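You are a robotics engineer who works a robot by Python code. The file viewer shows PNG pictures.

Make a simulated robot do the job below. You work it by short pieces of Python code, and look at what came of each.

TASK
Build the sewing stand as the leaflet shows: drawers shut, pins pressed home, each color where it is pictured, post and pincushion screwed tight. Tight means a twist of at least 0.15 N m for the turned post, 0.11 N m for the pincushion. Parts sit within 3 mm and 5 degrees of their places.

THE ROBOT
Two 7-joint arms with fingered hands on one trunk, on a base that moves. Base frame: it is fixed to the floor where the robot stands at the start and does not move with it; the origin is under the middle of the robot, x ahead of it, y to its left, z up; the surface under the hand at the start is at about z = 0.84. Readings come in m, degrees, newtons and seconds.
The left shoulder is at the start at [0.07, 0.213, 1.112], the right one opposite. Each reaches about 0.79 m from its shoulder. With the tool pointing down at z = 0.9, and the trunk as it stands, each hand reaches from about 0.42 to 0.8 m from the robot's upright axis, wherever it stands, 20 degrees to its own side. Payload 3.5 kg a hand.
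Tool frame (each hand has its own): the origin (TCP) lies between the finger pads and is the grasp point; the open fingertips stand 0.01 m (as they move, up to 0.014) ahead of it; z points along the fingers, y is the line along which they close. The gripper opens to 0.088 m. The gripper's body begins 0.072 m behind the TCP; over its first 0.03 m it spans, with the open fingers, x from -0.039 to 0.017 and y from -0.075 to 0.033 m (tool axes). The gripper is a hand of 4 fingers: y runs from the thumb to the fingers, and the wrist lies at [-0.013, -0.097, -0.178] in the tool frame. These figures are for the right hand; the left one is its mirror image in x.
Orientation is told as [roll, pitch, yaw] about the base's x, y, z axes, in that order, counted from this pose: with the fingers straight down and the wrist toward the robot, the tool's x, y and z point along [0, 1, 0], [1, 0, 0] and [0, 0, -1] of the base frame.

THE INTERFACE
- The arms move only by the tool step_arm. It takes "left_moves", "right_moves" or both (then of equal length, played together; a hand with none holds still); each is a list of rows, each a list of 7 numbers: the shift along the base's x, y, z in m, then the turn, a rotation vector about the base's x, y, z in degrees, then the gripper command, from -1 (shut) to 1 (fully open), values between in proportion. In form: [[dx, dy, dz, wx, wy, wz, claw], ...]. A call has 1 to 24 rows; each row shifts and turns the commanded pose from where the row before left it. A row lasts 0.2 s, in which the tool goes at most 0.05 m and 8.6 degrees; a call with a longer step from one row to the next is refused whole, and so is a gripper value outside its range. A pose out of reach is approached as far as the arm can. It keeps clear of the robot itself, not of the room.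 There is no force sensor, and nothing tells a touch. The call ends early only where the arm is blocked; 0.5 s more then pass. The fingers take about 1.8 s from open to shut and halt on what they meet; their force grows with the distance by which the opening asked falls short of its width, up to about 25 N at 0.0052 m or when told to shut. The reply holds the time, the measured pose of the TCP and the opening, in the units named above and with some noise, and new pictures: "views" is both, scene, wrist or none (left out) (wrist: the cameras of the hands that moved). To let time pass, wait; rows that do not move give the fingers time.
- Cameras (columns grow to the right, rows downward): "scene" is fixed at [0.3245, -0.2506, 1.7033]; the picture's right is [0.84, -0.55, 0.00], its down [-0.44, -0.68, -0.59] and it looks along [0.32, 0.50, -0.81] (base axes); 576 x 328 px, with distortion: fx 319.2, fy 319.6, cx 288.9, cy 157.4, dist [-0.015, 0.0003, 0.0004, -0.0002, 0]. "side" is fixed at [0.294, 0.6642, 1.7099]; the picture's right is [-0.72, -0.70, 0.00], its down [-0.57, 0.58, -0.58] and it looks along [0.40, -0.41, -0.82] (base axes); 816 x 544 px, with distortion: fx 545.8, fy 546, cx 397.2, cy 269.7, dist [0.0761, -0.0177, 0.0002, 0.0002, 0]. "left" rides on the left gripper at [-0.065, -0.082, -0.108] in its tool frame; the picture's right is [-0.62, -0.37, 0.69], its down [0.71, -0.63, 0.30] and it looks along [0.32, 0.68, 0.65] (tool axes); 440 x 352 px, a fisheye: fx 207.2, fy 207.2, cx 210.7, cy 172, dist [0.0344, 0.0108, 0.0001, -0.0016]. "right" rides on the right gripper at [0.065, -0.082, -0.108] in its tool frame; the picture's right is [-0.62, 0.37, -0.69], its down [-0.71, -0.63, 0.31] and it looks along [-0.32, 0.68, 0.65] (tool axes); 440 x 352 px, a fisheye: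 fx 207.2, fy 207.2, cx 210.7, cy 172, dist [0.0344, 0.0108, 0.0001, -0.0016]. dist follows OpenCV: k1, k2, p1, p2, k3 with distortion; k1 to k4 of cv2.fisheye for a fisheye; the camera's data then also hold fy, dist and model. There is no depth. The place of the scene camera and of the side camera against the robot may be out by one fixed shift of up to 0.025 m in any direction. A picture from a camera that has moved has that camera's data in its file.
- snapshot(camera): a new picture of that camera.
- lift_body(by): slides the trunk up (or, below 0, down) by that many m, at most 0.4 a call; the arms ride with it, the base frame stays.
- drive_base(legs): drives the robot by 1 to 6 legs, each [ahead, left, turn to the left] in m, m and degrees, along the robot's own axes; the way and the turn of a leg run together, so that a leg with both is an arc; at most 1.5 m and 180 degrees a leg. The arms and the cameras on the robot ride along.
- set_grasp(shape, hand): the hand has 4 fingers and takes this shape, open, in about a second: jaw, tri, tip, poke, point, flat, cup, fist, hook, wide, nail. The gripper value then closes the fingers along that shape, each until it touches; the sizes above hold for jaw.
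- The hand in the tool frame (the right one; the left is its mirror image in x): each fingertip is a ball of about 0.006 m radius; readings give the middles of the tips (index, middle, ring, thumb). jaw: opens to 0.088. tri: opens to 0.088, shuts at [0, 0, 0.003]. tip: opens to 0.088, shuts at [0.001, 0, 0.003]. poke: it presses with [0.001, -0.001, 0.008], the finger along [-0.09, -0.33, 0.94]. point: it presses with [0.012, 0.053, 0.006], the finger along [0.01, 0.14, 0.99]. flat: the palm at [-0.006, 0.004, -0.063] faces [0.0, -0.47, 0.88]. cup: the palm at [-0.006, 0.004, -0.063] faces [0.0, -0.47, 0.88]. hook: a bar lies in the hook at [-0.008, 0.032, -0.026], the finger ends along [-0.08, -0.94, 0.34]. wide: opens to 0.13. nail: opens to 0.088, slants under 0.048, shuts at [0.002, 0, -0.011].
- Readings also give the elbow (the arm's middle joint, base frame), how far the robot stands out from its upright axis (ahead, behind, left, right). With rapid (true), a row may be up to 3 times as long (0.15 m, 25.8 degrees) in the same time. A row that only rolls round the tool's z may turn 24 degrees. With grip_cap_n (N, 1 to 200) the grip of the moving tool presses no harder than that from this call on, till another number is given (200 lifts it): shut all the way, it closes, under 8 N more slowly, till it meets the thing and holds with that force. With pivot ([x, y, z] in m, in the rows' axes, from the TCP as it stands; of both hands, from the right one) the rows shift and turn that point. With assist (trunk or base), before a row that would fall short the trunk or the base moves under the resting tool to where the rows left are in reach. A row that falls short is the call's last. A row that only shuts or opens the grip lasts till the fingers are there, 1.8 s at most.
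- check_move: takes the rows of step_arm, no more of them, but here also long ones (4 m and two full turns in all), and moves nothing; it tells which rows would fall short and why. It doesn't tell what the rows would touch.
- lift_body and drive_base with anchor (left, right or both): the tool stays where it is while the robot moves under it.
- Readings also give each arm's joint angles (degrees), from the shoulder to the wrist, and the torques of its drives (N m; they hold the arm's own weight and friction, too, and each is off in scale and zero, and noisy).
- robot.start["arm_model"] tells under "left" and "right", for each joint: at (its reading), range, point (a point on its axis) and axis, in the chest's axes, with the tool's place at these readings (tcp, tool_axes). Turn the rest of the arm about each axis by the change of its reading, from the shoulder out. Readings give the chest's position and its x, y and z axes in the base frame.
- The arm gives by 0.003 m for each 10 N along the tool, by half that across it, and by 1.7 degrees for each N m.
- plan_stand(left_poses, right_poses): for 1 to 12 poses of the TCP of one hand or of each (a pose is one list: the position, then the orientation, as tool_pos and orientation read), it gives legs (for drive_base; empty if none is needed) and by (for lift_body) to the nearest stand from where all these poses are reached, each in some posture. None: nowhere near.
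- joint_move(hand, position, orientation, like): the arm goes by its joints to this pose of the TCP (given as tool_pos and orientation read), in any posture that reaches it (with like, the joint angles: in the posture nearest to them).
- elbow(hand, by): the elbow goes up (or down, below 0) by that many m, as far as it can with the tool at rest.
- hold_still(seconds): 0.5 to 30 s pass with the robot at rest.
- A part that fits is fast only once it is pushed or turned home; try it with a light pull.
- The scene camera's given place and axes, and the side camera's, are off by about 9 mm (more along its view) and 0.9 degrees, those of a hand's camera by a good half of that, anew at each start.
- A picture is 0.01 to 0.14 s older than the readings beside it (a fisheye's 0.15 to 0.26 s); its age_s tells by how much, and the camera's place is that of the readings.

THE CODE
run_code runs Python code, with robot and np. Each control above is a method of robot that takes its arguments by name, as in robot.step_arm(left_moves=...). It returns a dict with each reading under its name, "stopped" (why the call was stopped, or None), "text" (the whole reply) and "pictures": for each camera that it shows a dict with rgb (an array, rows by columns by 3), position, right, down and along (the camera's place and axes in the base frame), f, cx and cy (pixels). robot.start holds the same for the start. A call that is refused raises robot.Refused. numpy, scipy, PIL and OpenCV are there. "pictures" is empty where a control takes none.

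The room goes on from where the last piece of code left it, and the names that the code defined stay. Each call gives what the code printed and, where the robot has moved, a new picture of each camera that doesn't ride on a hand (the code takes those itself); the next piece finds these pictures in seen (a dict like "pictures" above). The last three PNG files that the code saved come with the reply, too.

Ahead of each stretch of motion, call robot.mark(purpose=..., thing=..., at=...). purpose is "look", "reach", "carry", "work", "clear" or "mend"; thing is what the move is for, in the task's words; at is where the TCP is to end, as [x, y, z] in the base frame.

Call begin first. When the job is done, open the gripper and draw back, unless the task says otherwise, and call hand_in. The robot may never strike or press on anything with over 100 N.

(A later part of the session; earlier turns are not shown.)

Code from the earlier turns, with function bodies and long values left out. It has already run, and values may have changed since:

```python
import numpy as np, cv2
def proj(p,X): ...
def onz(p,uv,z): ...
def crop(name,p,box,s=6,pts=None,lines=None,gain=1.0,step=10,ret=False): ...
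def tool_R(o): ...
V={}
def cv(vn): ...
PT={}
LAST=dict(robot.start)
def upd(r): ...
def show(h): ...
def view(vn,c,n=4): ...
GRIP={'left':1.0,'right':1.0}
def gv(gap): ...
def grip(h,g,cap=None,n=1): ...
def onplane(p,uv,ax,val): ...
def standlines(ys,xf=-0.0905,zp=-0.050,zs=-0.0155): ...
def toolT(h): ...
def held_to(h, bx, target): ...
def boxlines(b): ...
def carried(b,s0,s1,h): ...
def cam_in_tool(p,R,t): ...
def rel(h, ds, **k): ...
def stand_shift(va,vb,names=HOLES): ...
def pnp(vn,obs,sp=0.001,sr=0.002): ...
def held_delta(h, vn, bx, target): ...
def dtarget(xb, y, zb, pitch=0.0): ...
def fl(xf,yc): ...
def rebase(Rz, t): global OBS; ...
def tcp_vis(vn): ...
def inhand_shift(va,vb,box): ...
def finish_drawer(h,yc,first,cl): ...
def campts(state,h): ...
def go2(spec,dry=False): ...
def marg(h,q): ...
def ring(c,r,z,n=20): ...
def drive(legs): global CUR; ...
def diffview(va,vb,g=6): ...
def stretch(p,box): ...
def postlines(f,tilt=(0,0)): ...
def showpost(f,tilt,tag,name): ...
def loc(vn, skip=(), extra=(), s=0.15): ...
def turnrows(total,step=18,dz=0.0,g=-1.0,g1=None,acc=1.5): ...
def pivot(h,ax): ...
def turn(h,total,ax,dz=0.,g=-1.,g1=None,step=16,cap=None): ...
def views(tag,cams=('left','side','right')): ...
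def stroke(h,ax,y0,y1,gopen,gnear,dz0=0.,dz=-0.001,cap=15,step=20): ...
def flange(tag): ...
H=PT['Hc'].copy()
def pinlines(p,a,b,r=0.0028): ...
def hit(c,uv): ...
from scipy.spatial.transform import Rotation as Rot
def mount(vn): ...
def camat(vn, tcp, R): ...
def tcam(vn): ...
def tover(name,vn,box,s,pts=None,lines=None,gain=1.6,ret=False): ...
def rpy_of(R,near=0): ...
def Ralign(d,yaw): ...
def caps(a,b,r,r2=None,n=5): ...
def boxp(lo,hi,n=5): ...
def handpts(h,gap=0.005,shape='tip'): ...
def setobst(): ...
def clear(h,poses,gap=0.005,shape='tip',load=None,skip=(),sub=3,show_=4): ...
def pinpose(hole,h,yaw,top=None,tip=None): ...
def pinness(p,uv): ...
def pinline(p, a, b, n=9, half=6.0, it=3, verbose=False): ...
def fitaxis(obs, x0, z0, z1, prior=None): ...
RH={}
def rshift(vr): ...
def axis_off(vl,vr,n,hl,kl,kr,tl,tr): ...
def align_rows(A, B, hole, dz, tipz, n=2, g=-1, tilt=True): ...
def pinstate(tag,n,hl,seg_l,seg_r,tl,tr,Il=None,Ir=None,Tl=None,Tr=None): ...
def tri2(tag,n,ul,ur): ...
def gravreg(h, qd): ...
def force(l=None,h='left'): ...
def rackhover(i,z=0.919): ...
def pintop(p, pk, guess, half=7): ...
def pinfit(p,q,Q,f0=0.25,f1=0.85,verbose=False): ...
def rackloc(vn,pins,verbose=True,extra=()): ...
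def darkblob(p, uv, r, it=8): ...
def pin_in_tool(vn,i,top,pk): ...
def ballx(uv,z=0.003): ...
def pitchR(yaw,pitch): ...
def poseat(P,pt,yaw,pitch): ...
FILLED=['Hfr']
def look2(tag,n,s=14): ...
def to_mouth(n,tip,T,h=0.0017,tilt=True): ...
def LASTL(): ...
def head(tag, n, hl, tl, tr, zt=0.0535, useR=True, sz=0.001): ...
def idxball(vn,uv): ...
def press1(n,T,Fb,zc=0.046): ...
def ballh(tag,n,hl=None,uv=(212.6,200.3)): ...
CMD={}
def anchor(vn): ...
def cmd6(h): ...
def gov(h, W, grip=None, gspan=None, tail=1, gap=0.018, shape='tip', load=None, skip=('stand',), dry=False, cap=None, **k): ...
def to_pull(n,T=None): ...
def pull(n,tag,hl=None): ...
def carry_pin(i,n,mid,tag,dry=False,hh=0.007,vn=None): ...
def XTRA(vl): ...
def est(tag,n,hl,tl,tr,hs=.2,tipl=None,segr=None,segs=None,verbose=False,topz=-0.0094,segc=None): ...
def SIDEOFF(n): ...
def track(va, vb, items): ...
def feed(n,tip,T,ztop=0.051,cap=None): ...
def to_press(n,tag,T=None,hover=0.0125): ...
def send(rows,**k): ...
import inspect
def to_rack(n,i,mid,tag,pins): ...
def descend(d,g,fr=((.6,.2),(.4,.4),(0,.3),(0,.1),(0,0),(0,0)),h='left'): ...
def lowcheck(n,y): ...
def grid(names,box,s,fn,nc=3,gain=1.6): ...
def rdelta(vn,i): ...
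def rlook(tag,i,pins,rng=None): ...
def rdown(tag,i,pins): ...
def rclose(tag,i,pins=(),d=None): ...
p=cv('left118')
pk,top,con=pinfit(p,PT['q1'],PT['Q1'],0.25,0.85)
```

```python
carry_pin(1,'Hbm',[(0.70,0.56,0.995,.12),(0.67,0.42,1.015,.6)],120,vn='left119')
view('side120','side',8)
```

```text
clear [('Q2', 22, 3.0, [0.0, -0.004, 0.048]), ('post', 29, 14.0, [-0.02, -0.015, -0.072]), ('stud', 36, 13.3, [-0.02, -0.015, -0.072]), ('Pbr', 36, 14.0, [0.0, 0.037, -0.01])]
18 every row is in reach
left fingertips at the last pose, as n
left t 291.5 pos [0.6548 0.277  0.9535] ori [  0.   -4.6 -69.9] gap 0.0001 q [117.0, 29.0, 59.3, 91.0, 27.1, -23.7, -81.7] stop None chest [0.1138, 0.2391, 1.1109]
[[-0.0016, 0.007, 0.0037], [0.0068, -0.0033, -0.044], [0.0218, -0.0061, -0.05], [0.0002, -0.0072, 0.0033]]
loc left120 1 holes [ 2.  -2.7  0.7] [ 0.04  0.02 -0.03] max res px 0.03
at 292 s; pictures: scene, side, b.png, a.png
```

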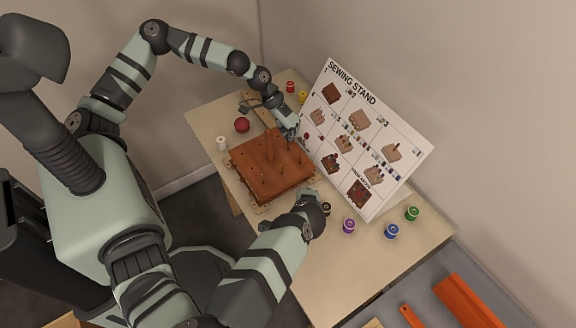

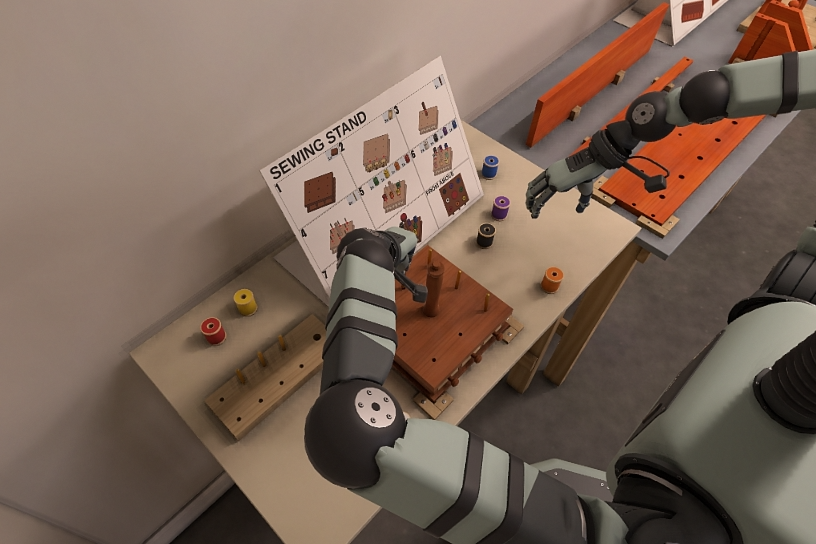

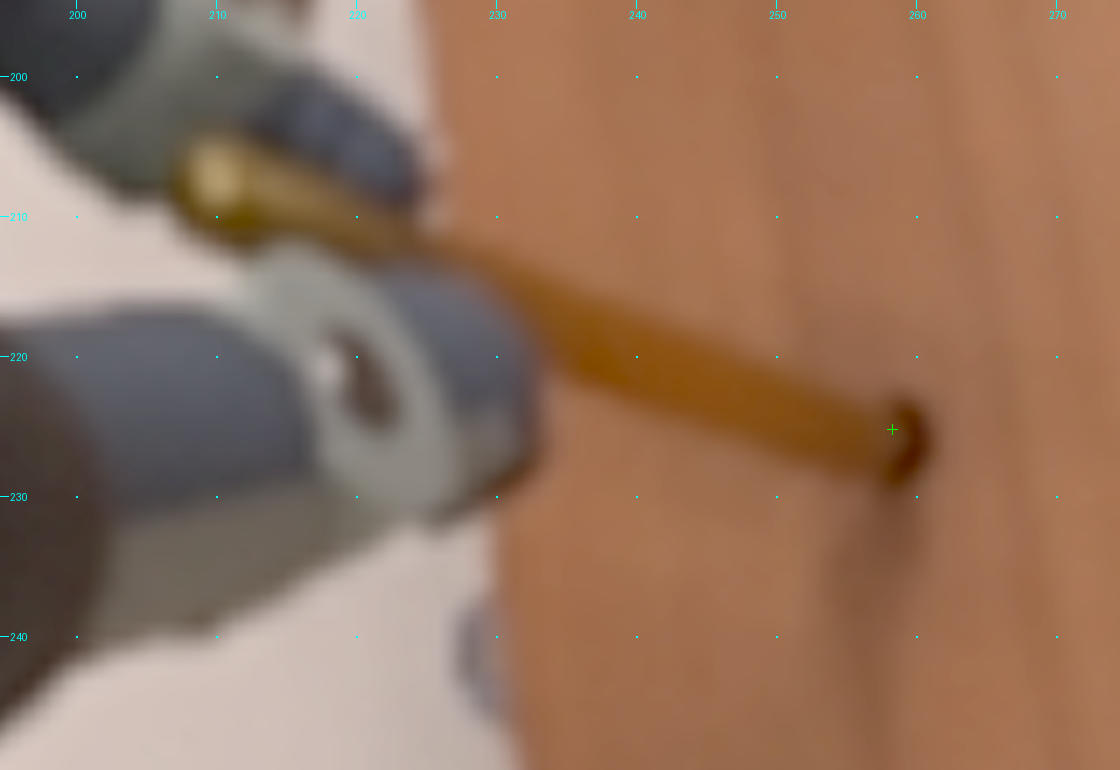

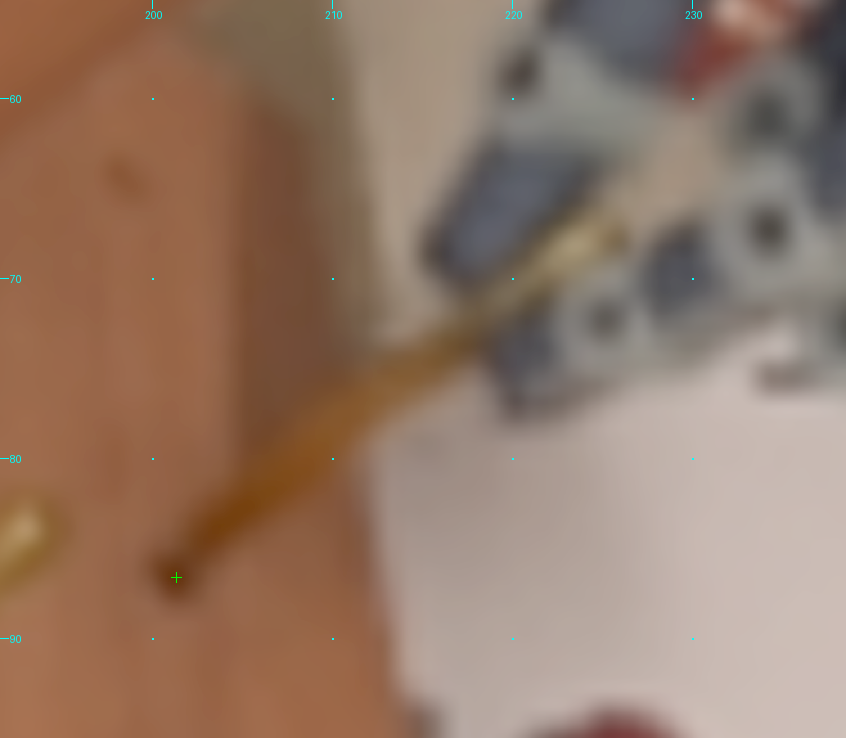

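```python
src=inspect.getsource(loc).replace("for it in range(2):","for it in range(4):").replace("(4.5 if it==0 else 1.0)","(6,3.5,2,1.2)[it]");exec(src)
T,tip=est(120,'Hbm',(258.5,226.1),(210.4,208.2),(224.5,67.7),segr=((204,83.6),(210,79)),verbose=True,topz=-0.0085)
```

```text
loc left120 4 holes [ 1.2 -4.  -1.1] [ 0.04  0.05 -0.05] max res px 0.17
line [237.19 219.12] [253.69 225.27] res [ 0.01 -0.02  0.05 -0.01 -0.04 -0.   -0.07  0.06  0.02] width [6.7 6.4 6.5 6.4 6.1 6.  5.9 5.9 5.6]
line [203.88  83.45] [209.92  78.89] res [ 0.03  0.02 -0.04 -0.06 -0.04  0.03  0.08  0.05 -0.08] width [2.8 2.9 3.1 3.4 3.4 3.4 3.5 3.8 4. ]
top [-1.6 -1.  63.4] tip [-0.91  1.55  5.49] sd [0.29 0.24 0.37] tilt 2.6 pinch [-1.7  0.6  3. ] topz -8.8 maxres 1.2 tip px [256.3 226.4] hole px [258.5 226.1]
at 292 s; pictures: none, as the robot has not moved
```

```python
anchor('left120')
to_mouth('Hbm',tip,T)
look2(121,'Hbm')
```

```text
left t 292.6 pos [0.6565 0.2788 0.9505] ori [ -1.1  -6.6 -69.6] gap 0.0001 q [115.4, 30.5, 59.5, 90.7, 25.2, -24.3, -82.2] stop None chest [0.1138, 0.2392, 1.1109]
[ 1.7  0.8 -3.8] [-2.5  0.6  0. ] [0.1 0.3 0.3]
loc left121 3 holes [-0.4 -3.  -0.5] [ 0.02  0.01 -0.04] max res px 0.14
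at 293 s; pictures: scene, side, b.png, a.png
```

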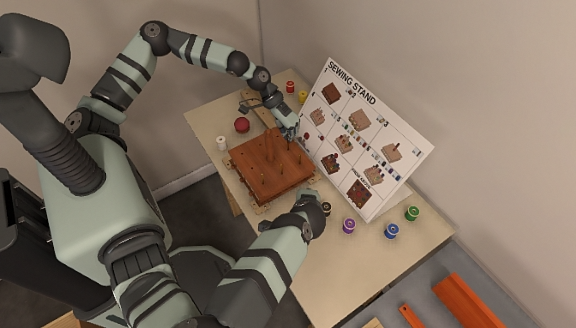

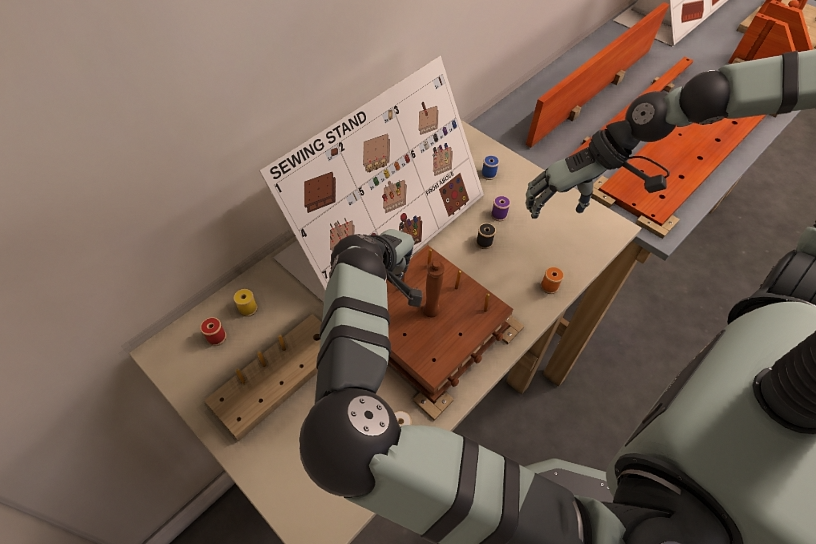

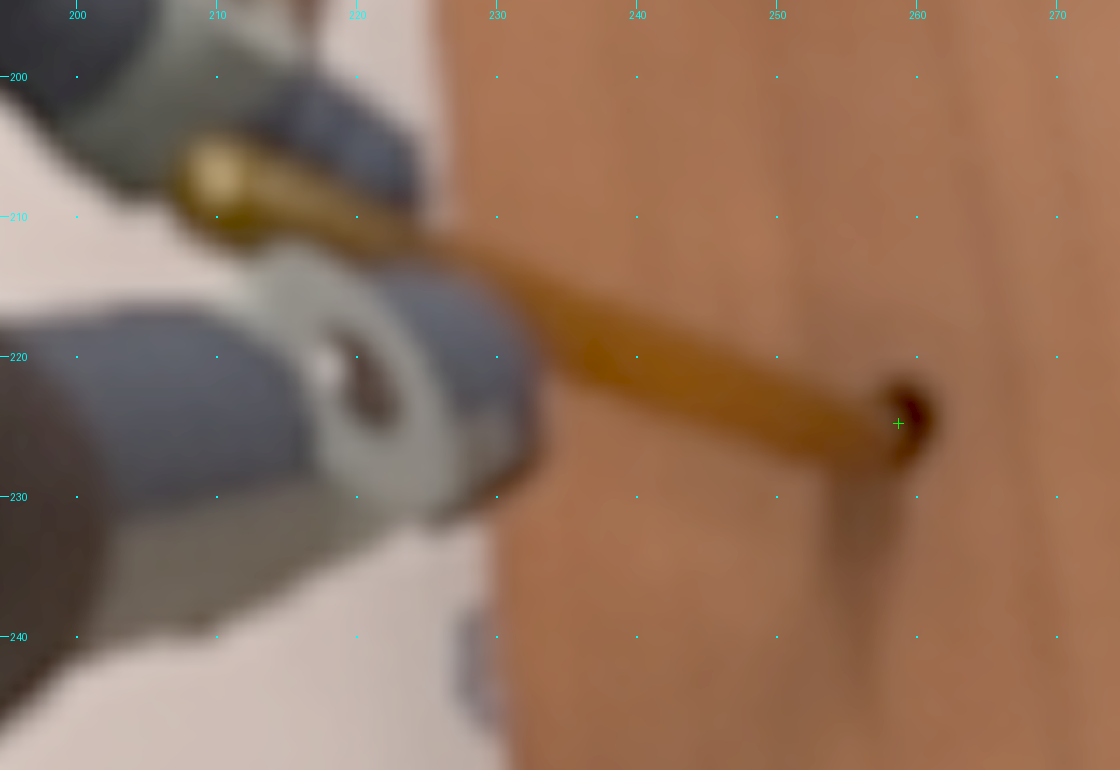

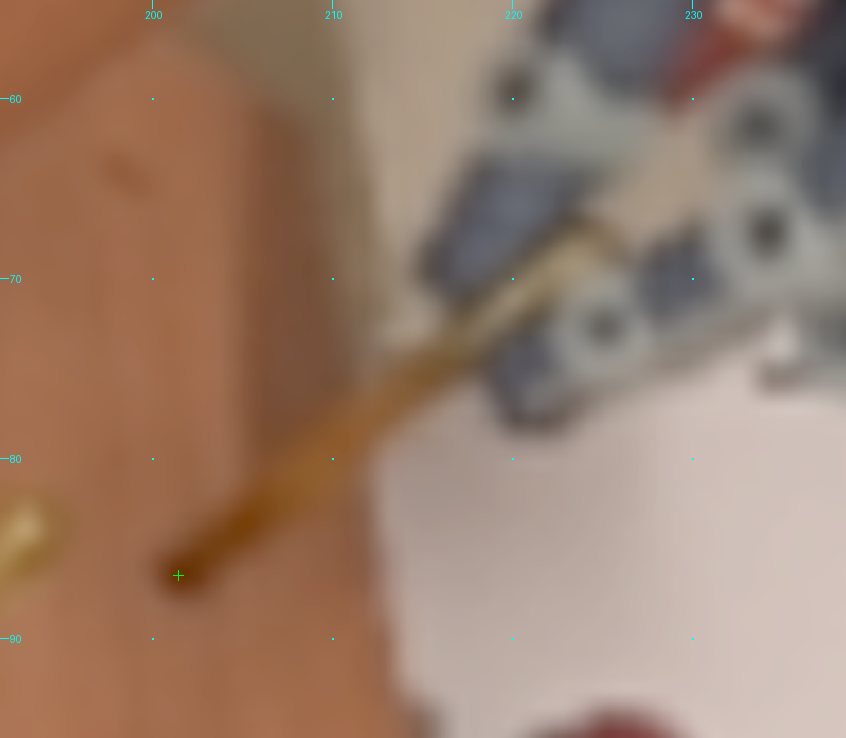

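```python
T,tip=est(121,'Hbm',(258.7,224.7),(210.4,208.2),(224.1,68.2),segr=((204.5,84.2),(210,79.6)),tipl=(256.2,226.3),verbose=True,topz=-0.0085)
```

```text
loc left121 4 holes [-0.4 -3.  -0.5] [ 0.01  0.01 -0.04] max res px 0.14
line [237.37 219.23] [251.68 224.57] res [ 0.03 -0.02 -0.02  0.02  0.03 -0.02 -0.04 -0.04  0.07] width [6.7 6.4 6.3 6.3 6.1 6.2 6.  5.9 5.8]
line [204.39  84.07] [210.21  79.86] res [ 0.05  0.03 -0.04 -0.1  -0.03  0.05  0.01  0.05 -0.02] width [2.6 2.8 3.  3.3 3.3 3.4 3.8 4.4 4.5]
top [ 1.2  1.5 60.5] tip [1.57 1.56 2.53] sd [0.26 0.22 0.33] tilt 0.4 pinch [-2.4  0.6  3. ] topz -8.5 maxres 1.5 tip px [256.  226.3] hole px [258.7 224.8]
at 293 s; pictures: none, as the robot has not moved
```

```python
anchor('left121')
feed('Hbm',tip,T)
look2(122,'Hbm')
```

```text
left t 294.3 pos [0.6539 0.2783 0.942 ] ori [ -1.1  -6.6 -69.6] gap 0.0001 q [114.6, 30.5, 59.1, 91.3, 24.5, -23.2, -82.4] stop None chest [0.1137, 0.2392, 1.1109]
[-1.4 -1.4 -2.5] -0.0095 [[-0.0025, 0.0036, 0.0034], [0.0075, -0.0023, -0.0456], [0.0214, -0.0052, -0.0525], [-0.0004, -0.0038, 0.0018]] [ 0.3 -0.3 -0.3]
loc left122 3 holes [ 1.7 -2.8 -0.8] [ 0.05  0.07 -0.04] max res px 0.25
at 294 s; pictures: scene, side, b.png, a.png
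```

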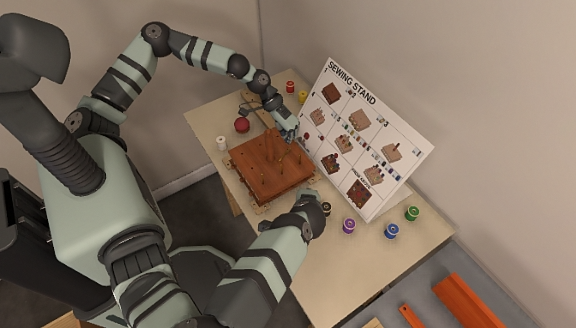

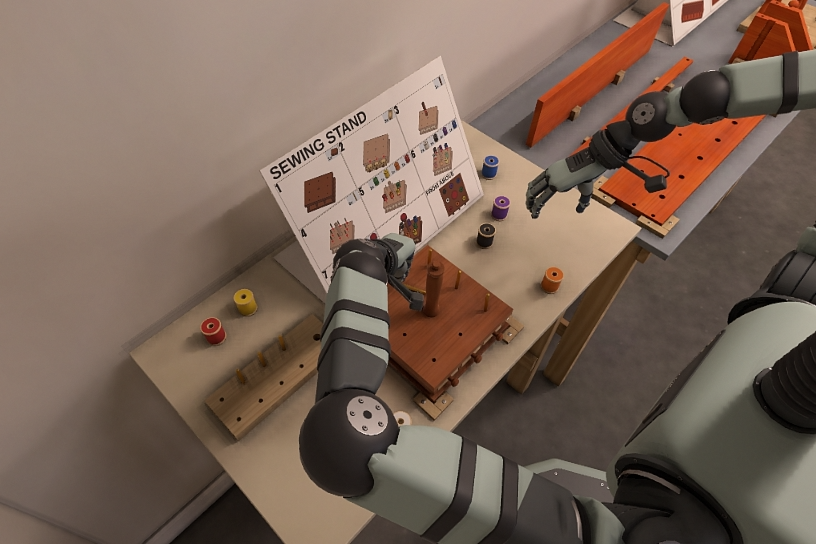

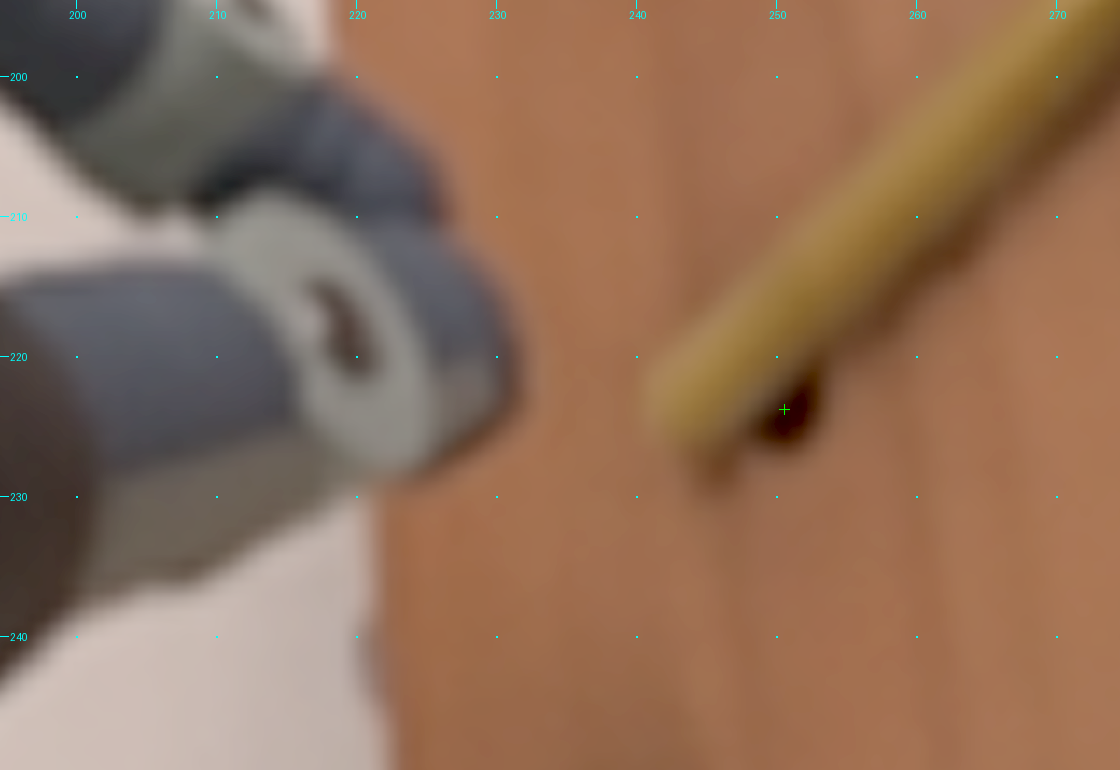

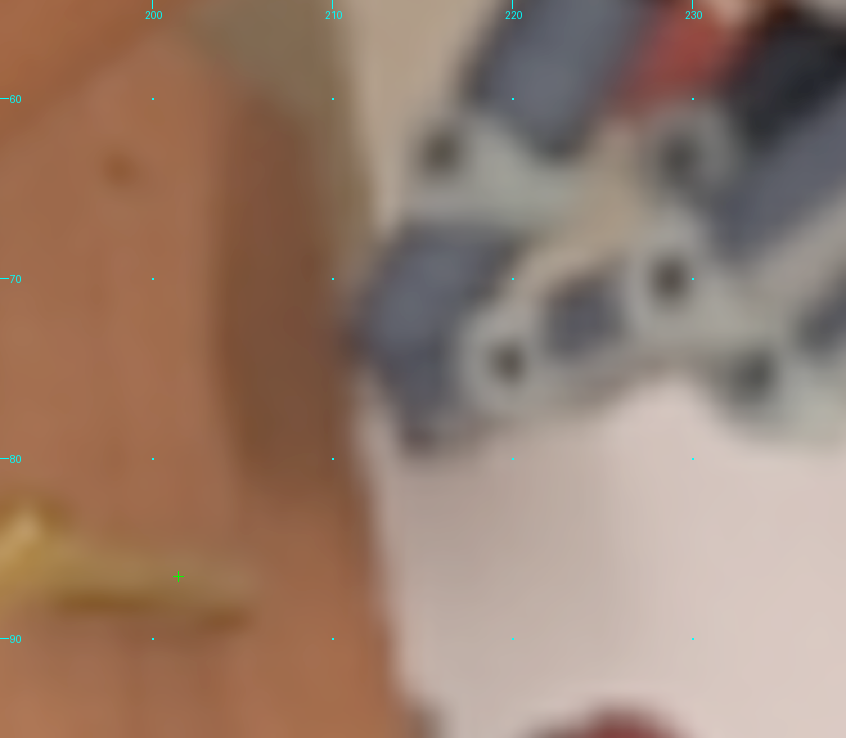

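```python
views(123,('left','right','side','scene'))
p=loc('left123',skip=('Hc',*FILLED))
crop('a.png',p,(200,120,350,260),8,gain=1.6)
crop('b.png',V['right123'],(150,55,230,125),12,gain=1.6)
crop('c.png',V['scene123'],(255,125,305,180),16,gain=1.4)
```

```text
loc left123 3 holes [ 1.6 -2.8 -0.8] [ 0.05  0.07 -0.04] max res px 0.25
at 294 s; pictures: a.png, b.png, c.png
```

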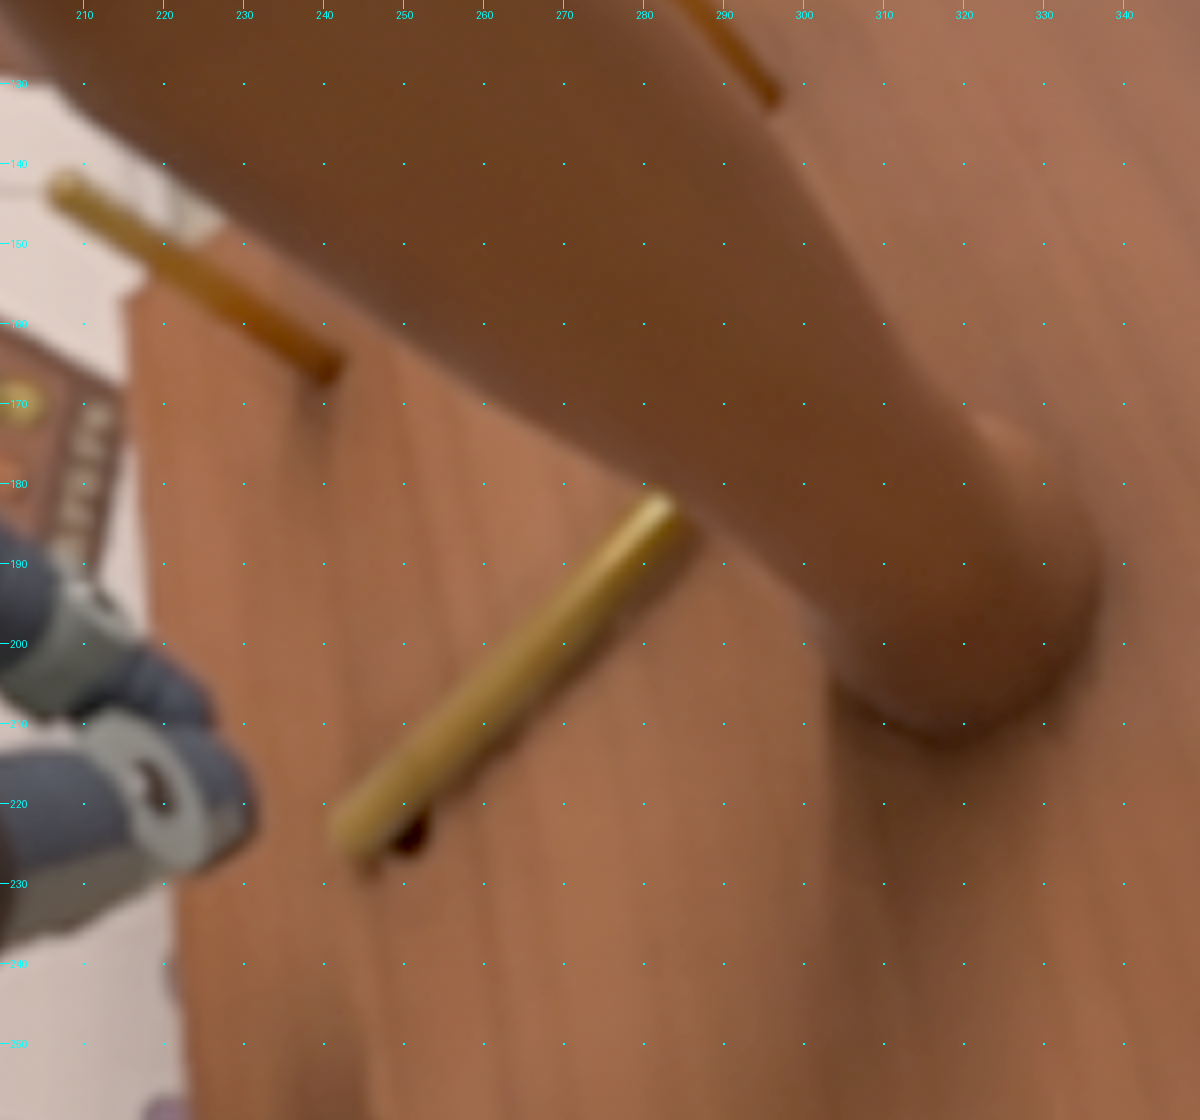

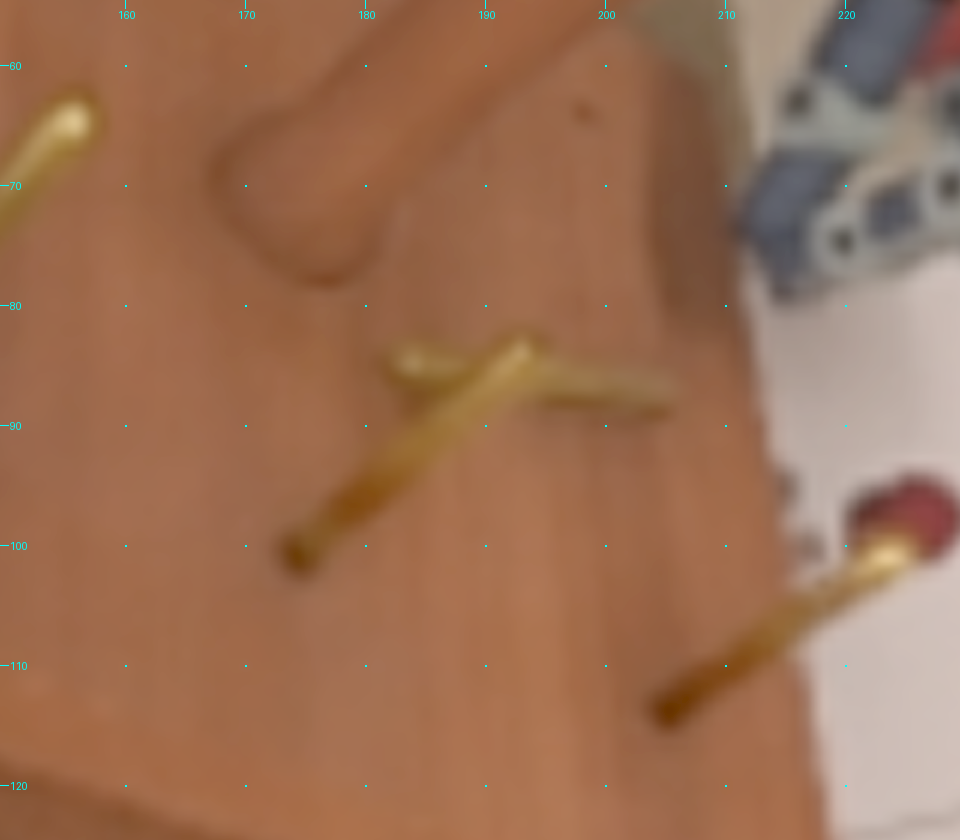

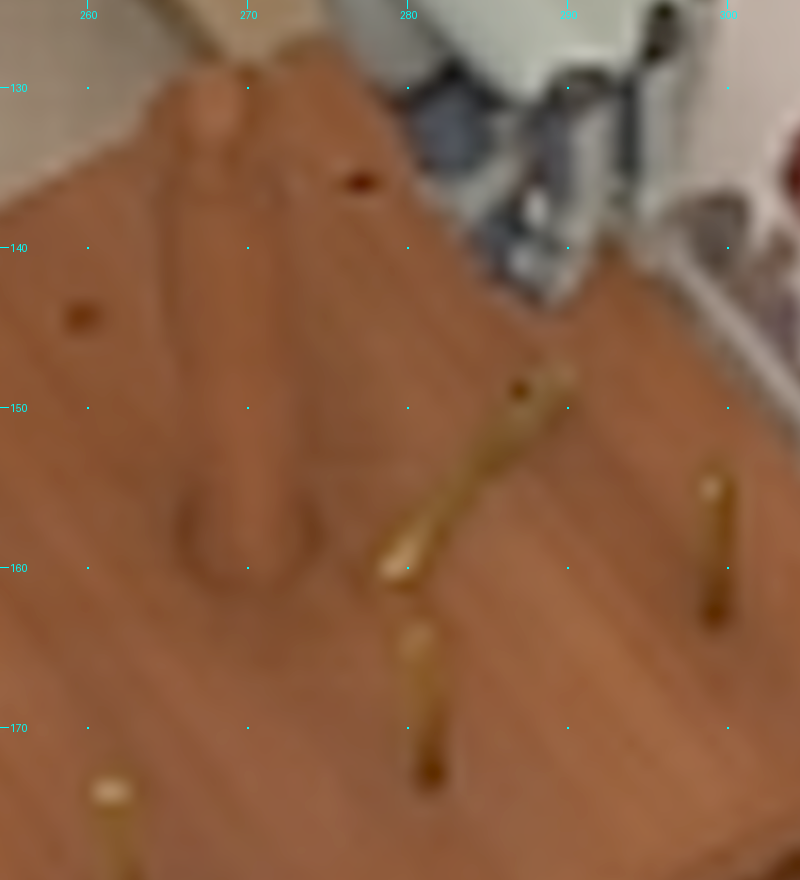

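```python
p=cv('left123');zp=H[2]+0.00265
pk=pinline(p,(247,219.5),(278,187.5),half=7,verbose=True)
crop('a.png',p,(232,172,296,238),16,gain=1.6,pts=list(pk))
A=onz(p,np.array([242.6,224.2]),zp);B=onz(p,np.array([283.6,181.6]),zp);print('tip',A,'head end',B,np.linalg.norm(A-B),np.degrees(np.arctan2(*(A-B)[1::-1])))
X=np.array([onz(p,u,zp) for u in pk]);print(X.round(4))
print((tcp_vis('left122')-tcp_vis('left121'))*1000,(tcp_vis('left121')-tcp_vis('left120'))*1000)
```

```text
line [247.97 220.44] [279.54 189.  ] res [-0.7   0.04  0.55  0.37 -0.06  0.17  0.08 -0.24 -0.21] width [3.6 6.  6.9 6.1 6.4 7.7 7.5 5.9 4.6]
tip [0.6583 0.2726 0.9034] head end [0.6105 0.2517 0.9034] 0.052155687298158365 23.624736903326724
[[0.6525 0.2706 0.9034]
 [0.6474 0.2692 0.9034]
 [0.6424 0.2677 0.9034]
 [0.638  0.2656 0.9034]
 [0.6337 0.2634 0.9034]
 [0.6291 0.2618 0.9034]
 [0.6247 0.2599 0.9034]
 [0.6204 0.2579 0.9034]
 [0.616  0.2562 0.9034]]
[-2.6285 -0.7417 -9.5779] [ 3.3962  2.4342 -2.755 ]
at 294 s; pictures: a.png
```

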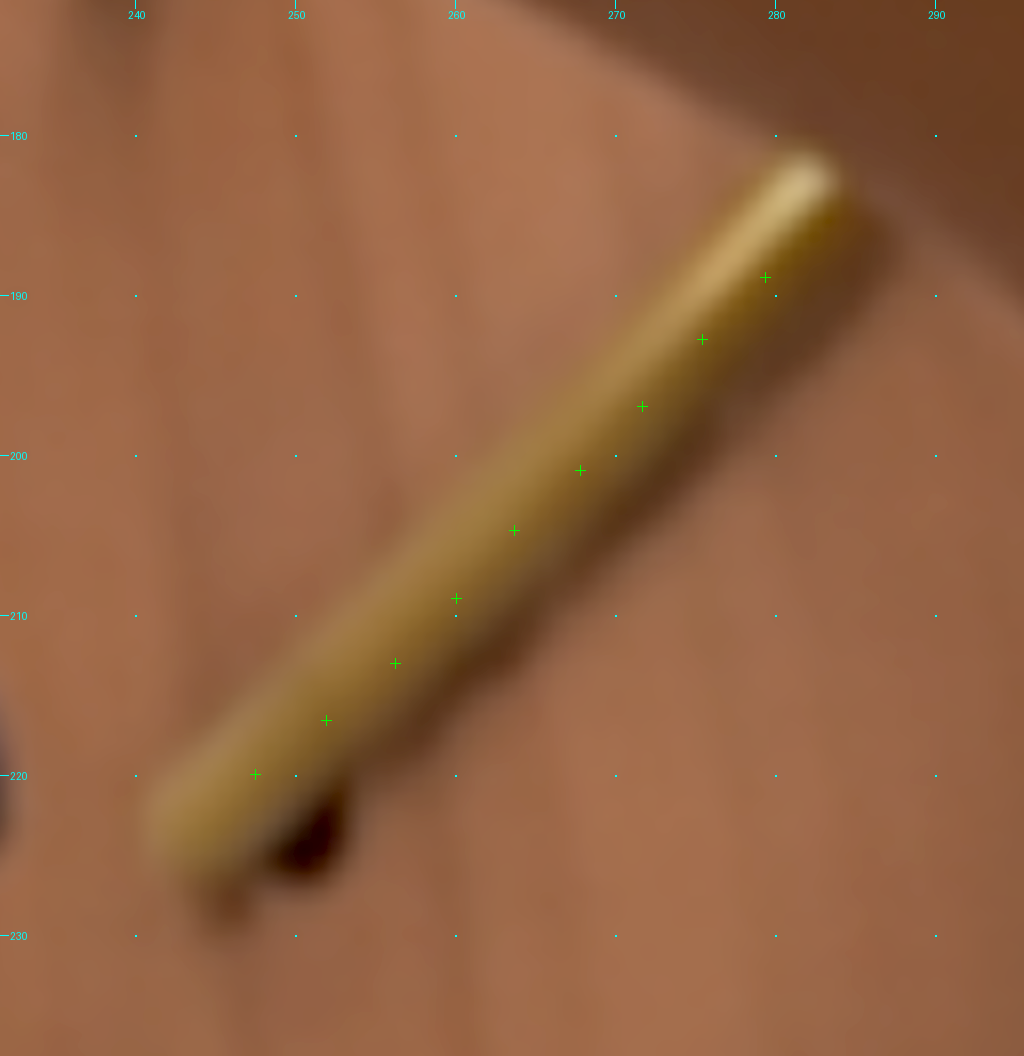

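```python
pr=cv('right54');dr=proj(pr,PT['Hbm'])[0]-RH['Hbm']-rshift('right123')
print('right',onz(pr,np.array([205.5,87.7])+dr,zp),onz(pr,np.array([181.8,84.5])+dr,zp))
p=cv('left123');print('left',onz(p,np.array([242.3,224.6]),zp),onz(p,np.array([284.3,180.8]),zp), onz(p,np.array([263,202.7]),zp))
print(PT['Hbm'],proj(p,PT['Hbm']))
A=np.array([0.6585,0.2727,zp]);dd=np.array([np.cos(np.radians(24)),np.sin(np.radians(24)),0]);NAIL=np.array([-0.002,0,-0.003])
for fromtip in (0.025,0.03,0.035):
  for tilt in (0,8,14):
    R=Rot.from_rotvec(np.cross([0,0,1.],dd)*np.radians(tilt)).as_matrix()@tool_R([0,0,-66]);P=A-dd*fromtip
    e=np.r_[P-R@NAIL,rpy_of(R,-66)];print(fromtip,tilt,e.round(3),end=' ');clear('left',[e,e],gap=0.016,skip=('stand',),show_=3)
```

```text
right [0.6598 0.2737 0.9034] [0.6007 0.2501 0.9034]
left [0.6587 0.2729 0.9034] [0.6097 0.2514 0.9034] [0.6339 0.2613 0.9034]
[0.6515 0.274  0.9008] [[250.6007 223.7944]]
0.025 0 [  0.637   0.263   0.9     0.      0.    -66.   ] clear [('post', 8, 0.0, [0.013, -0.06, -0.125]), ('Pbr', 11, 0.0, [0.0, 0.035, -0.033]), ('stud', 15, 0.0, [0.013, -0.06, -0.125])]
0.025 8 [  0.637   0.263   0.9    -8.      0.    -66.   ] clear [('Pbr', 13, 0.0, [0.0, 0.035, -0.033]), ('post', 18, 0.0, [0.0, -0.03, -0.045]), ('stud', 25, 0.0, [0.0, -0.03, -0.045])]
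0.025 14 [  0.637   0.263   0.9   -14.      0.    -66.   ] clear [('Pbr', 15, 0.0, [0.0, 0.035, -0.033]), ('post', 22, 0.0, [0.0, -0.03, -0.045]), ('stud', 29, 0.0, [0.0, -0.03, -0.045])]
0.03 0 [  0.633   0.261   0.9     0.      0.    -66.   ] clear [('post', 3, 0.0, [0.013, -0.06, -0.125]), ('Pbr', 9, 0.0, [0.0, 0.035, -0.033]), ('stud', 11, 0.0, [0.013, -0.06, -0.125])]
0.03 8 [  0.633   0.261   0.9    -8.      0.    -66.   ] clear [('Pbr', 11, 0.0, [0.0, 0.035, -0.033]), ('post', 13, 0.0, [0.0, -0.03, -0.045]), ('stud', 20, 0.0, [0.0, -0.03, -0.045])]
0.03 14 [  0.632   0.261   0.9   -14.      0.    -66.   ] clear [('Pbr', 12, 0.0, [0.0, 0.035, -0.033]), ('post', 17, 0.0, [0.0, -0.03, -0.045]), ('stud', 24, 0.0, [0.0, -0.03, -0.045])]
0.035 0 [  0.628   0.259   0.9     0.      0.    -66.   ] clear [('post', -1, 0.0, [0.013, -0.06, -0.125]), ('stud', 7, 0.0, [0.013, -0.06, -0.125]), ('Pbr', 9, 0.0, [0.0, 0.035, -0.033])]
0.035 8 [  0.628   0.259   0.9    -8.      0.    -66.   ] clear [('post', 8, 0.0, [0.0, -0.03, -0.045]), ('Pbr', 9, 0.0, [0.0, 0.035, -0.033]), ('stud', 15, 0.0, [0.0, -0.03, -0.045])]
0.035 14 [  0.628   0.259   0.9   -14.      0.    -66.   ] clear [('Pbr', 10, 0.0, [0.0, 0.035, -0.033]), ('post', 12, 0.0, [0.0, -0.03, -0.045]), ('stud', 19, 0.0, [0.0, -0.03, -0.045])]
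at 294 s; pictures: none, as the robot has not moved
```

```python
A=np.array([0.659,0.2729,zp]);dd=np.array([np.cos(np.radians(23.3)),np.sin(np.radians(23.3)),0])
YN=-66.7;tilt=9;PG=A-dd*0.036
RN=Rot.from_rotvec(np.cross([0,0,1.],dd)*np.radians(tilt)).as_matrix()@tool_R([0,0,YN])
anchor('left123')
e=np.r_[PG+[0,0,0.020]-RN@NAIL,rpy_of(RN,YN)]
rows,poses=gov('left',[e],dry=True,gap=0.05,v=0.012,w=4)
robot.mark(purpose='mend',thing='dropped pin',at=[round(float(v),3) for v in PG])
upd(robot.set_grasp(shape='nail',hand='left'));GRIP['left']=1.0;print(LAST['left_fingertips'],LAST['left_finger_gap'])
send({'left':[[0,0,0,0,0,0,gv(0.016)]]},grip_cap_n=5);print(LAST['left_fingertips'],LAST['left_finger_gap'])
gov('left',[e],gap=0.016,v=0.012,w=4,tail=2);print(LAST['left_fingertips'],LAST['left_finger_gap'])
views(124,('left','right','side'))
p=loc('left124',skip=('Hc',*FILLED))
crop('a.png',p,(150,150,300,270),8,gain=1.6,pts=list(proj(p,[A,PG])))
crop('b.png',V['right124'],(165,45,245,115),12,gain=1.6)
```

```text
clear [('Pbr', 3, 6.0, [0.0, 0.041, -0.033]), ('post', 8, 6.0, [0.0, -0.034, -0.045]), ('stud', 16, 6.0, [0.0, -0.034, -0.045]), ('Pmr', 48, 6.0, [0.0, 0.031, 0.003])]
6 every row is in reach
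left fingertips at the last pose, as now bent (base frame): [[0.628, 0.255, 0.916], [0.641, 0.267, 0.962], [0.654, 0.276, 0.966], [0.627, 0.263, 0.916]]
[[0.0, 0.0473, 0.0025], [0.0071, -0.004, -0.0401], [0.0204, -0.0066, -0.0469], [-0.0001, -0.0455, 0.0023]] 0.0812
[[-0.0018, 0.0126, -0.0114], [0.0069, -0.0026, -0.0404], [0.0205, -0.0058, -0.0472], [-0.0014, -0.0145, -0.0128]] 0.0157
clear [('post', 8, 6.0, [0.0, -0.03, -0.045]), ('Pbr', 10, 6.0, [0.0, 0.035, -0.033]), ('stud', 16, 6.0, [0.0, -0.03, -0.045]), ('Pmr', 49, 6.0, [0.0, 0.028, -0.01])]
left t 299.6 pos [0.6296 0.2603 0.9192] ori [ -9.3   0.  -66.8] gap 0.0168 q [112.9, 25.5, 59.2, 89.4, 28.5, -26.3, -74.5] stop None chest [0.1139, 0.239, 1.1109]
[[-0.0024, 0.0142, -0.0107], [0.0078, -0.003, -0.0401], [0.0208, -0.0062, -0.0461], [-0.0014, -0.0145, -0.0128]] 0.0168
loc left124 4 holes [ 1.2 -3.5  0.2] [ 0.03 -0.   -0.08] max res px 0.16
at 300 s; pictures: scene, side, a.png, b.png
```

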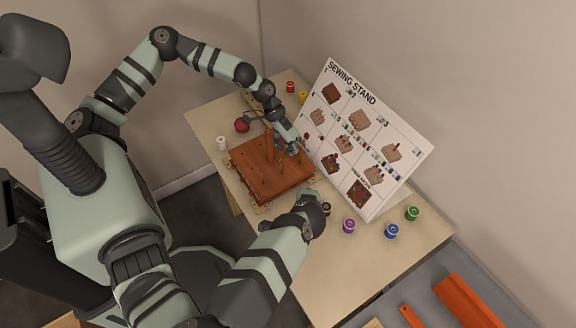

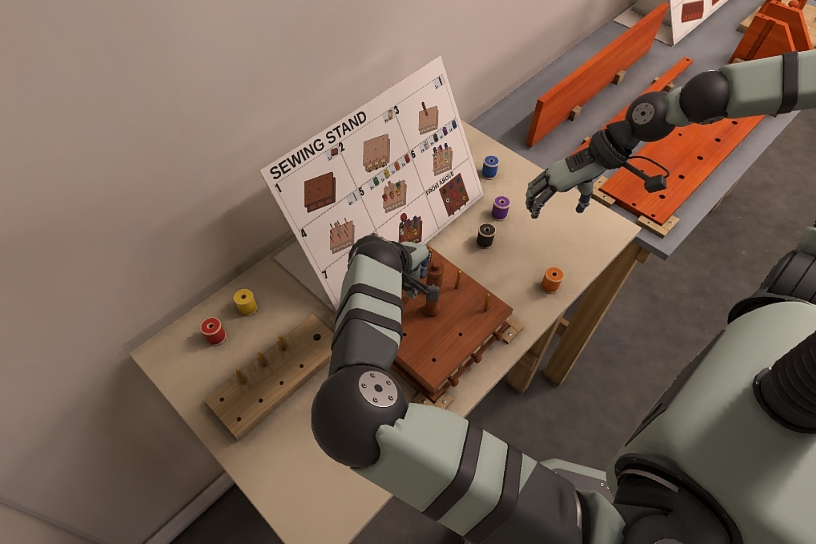

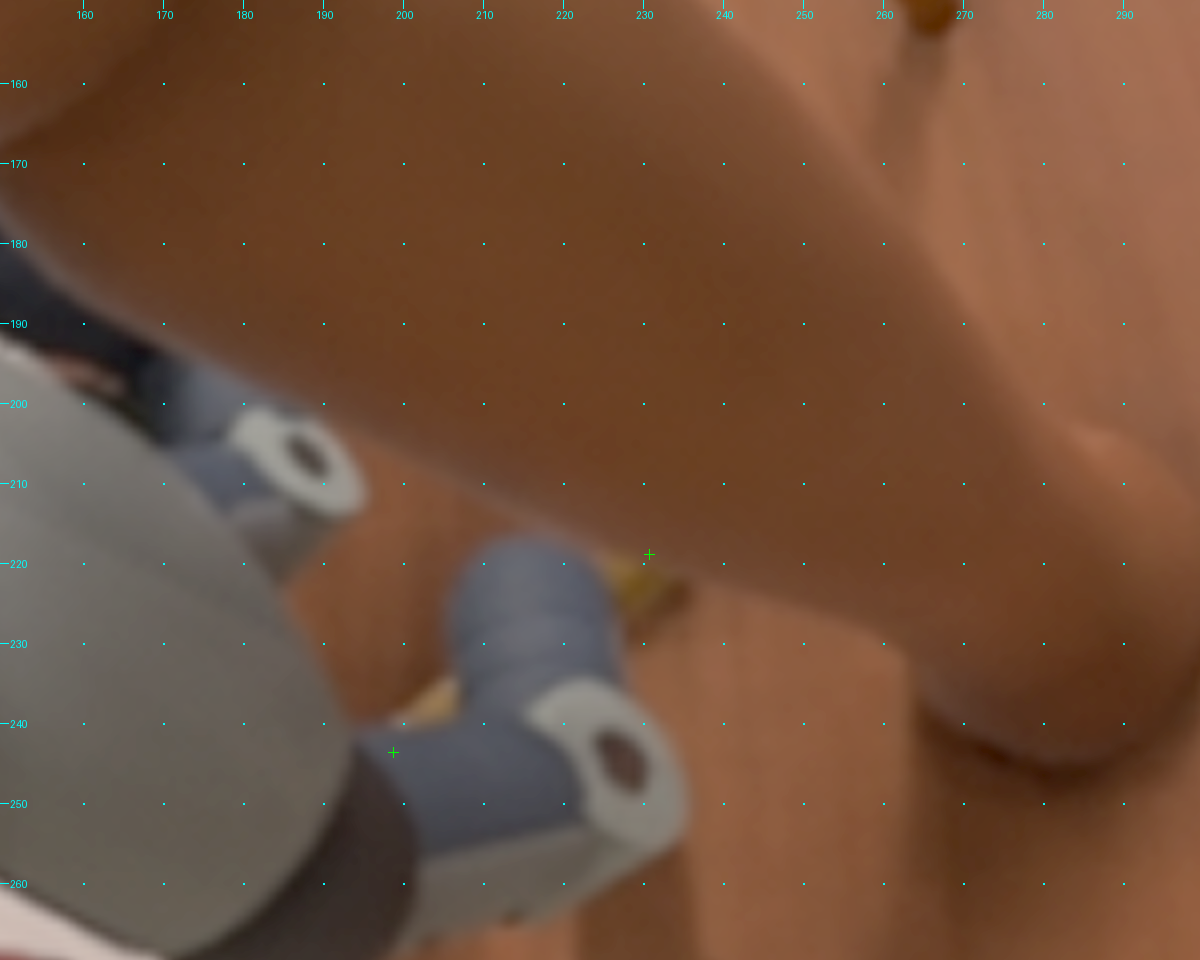

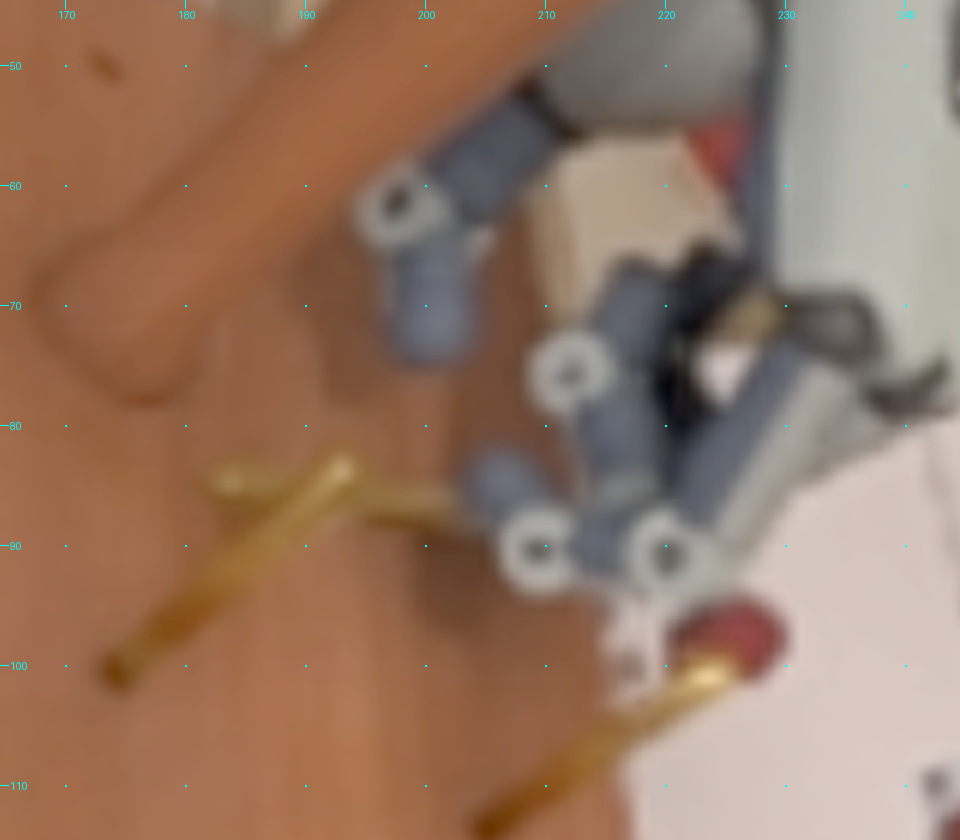

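```python
NAIL=np.array([-0.002,-0.0002,-0.0117])
anchor('left124');s=cmd6('left')
RN=Rot.from_rotvec(np.cross([0,0,1.],dd)*np.radians(tilt)).as_matrix()@pitchR(YN,-3)
e=np.r_[np.r_[PG[:2],H[2]+0.0045]-RN@NAIL,rpy_of(RN,YN)];print(s,e)
clear('left',[s,e],gap=0.016,skip=('stand',))
d=e[:3]-s[:3];w=Rot.from_matrix(RN@CMD['left'][1].T).as_rotvec(degrees=True)
rows=[[*(d[:2]*a),d[2]*b,*(w*a),gv(0.016)] for a,b in((.6,.25),(.4,.3),(0,.25),(0,.13),(0,.07),(0,0),(0,0))]
send({'left':[[float(v) for v in r] for r in rows]});show('left');print(LAST['left_fingertips'],force()[0])
views(125,('left','right'))
p=loc('left125',skip=('Hc',*FILLED));print('tips mid',(tcp_vis('left125')+tool_R(V['left125']['ori'])@NAIL-np.r_[PG[:2],H[2]])*1000)
crop('a.png',p,(150,150,300,270),8,gain=1.6,pts=list(proj(p,[A,PG])))
crop('b.png',V['right125'],(165,45,245,115),12,gain=1.6)
```

```text
[  0.6276   0.2588   0.9198  -9.3      0.     -66.8   ] [  0.6264   0.258    0.8934  -9.0121  -2.963  -66.2303]
clear [('post', 7, 1.0, [0.0, -0.03, -0.045]), ('Pbr', 9, 0.0, [0.0, 0.035, -0.033]), ('stud', 14, 1.0, [0.0, -0.03, -0.045]), ('Pmr', 48, 1.0, [0.0, 0.028, -0.01])]
left t 301.3 pos [0.628  0.2603 0.895 ] ori [ -8.7  -2.9 -66.1] gap 0.0171 q [109.5, 27.5, 58.5, 91.6, 24.4, -21.5, -76.0] stop None chest [0.1118, 0.2416, 1.1127]
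[[-0.0024, 0.0142, -0.0107], [0.0078, -0.003, -0.0401], [0.0208, -0.0062, -0.0461], [-0.0014, -0.0135, -0.0124]] [-0.5  1.5  6.5]
loc left125 3 holes [ 1.2 -3.8  0.1] [ 0.04  0.06 -0.05] max res px 0.09
tips mid [-0.7519  0.8991  7.4621]
at 301 s; pictures: scene, side, a.png, b.png
```

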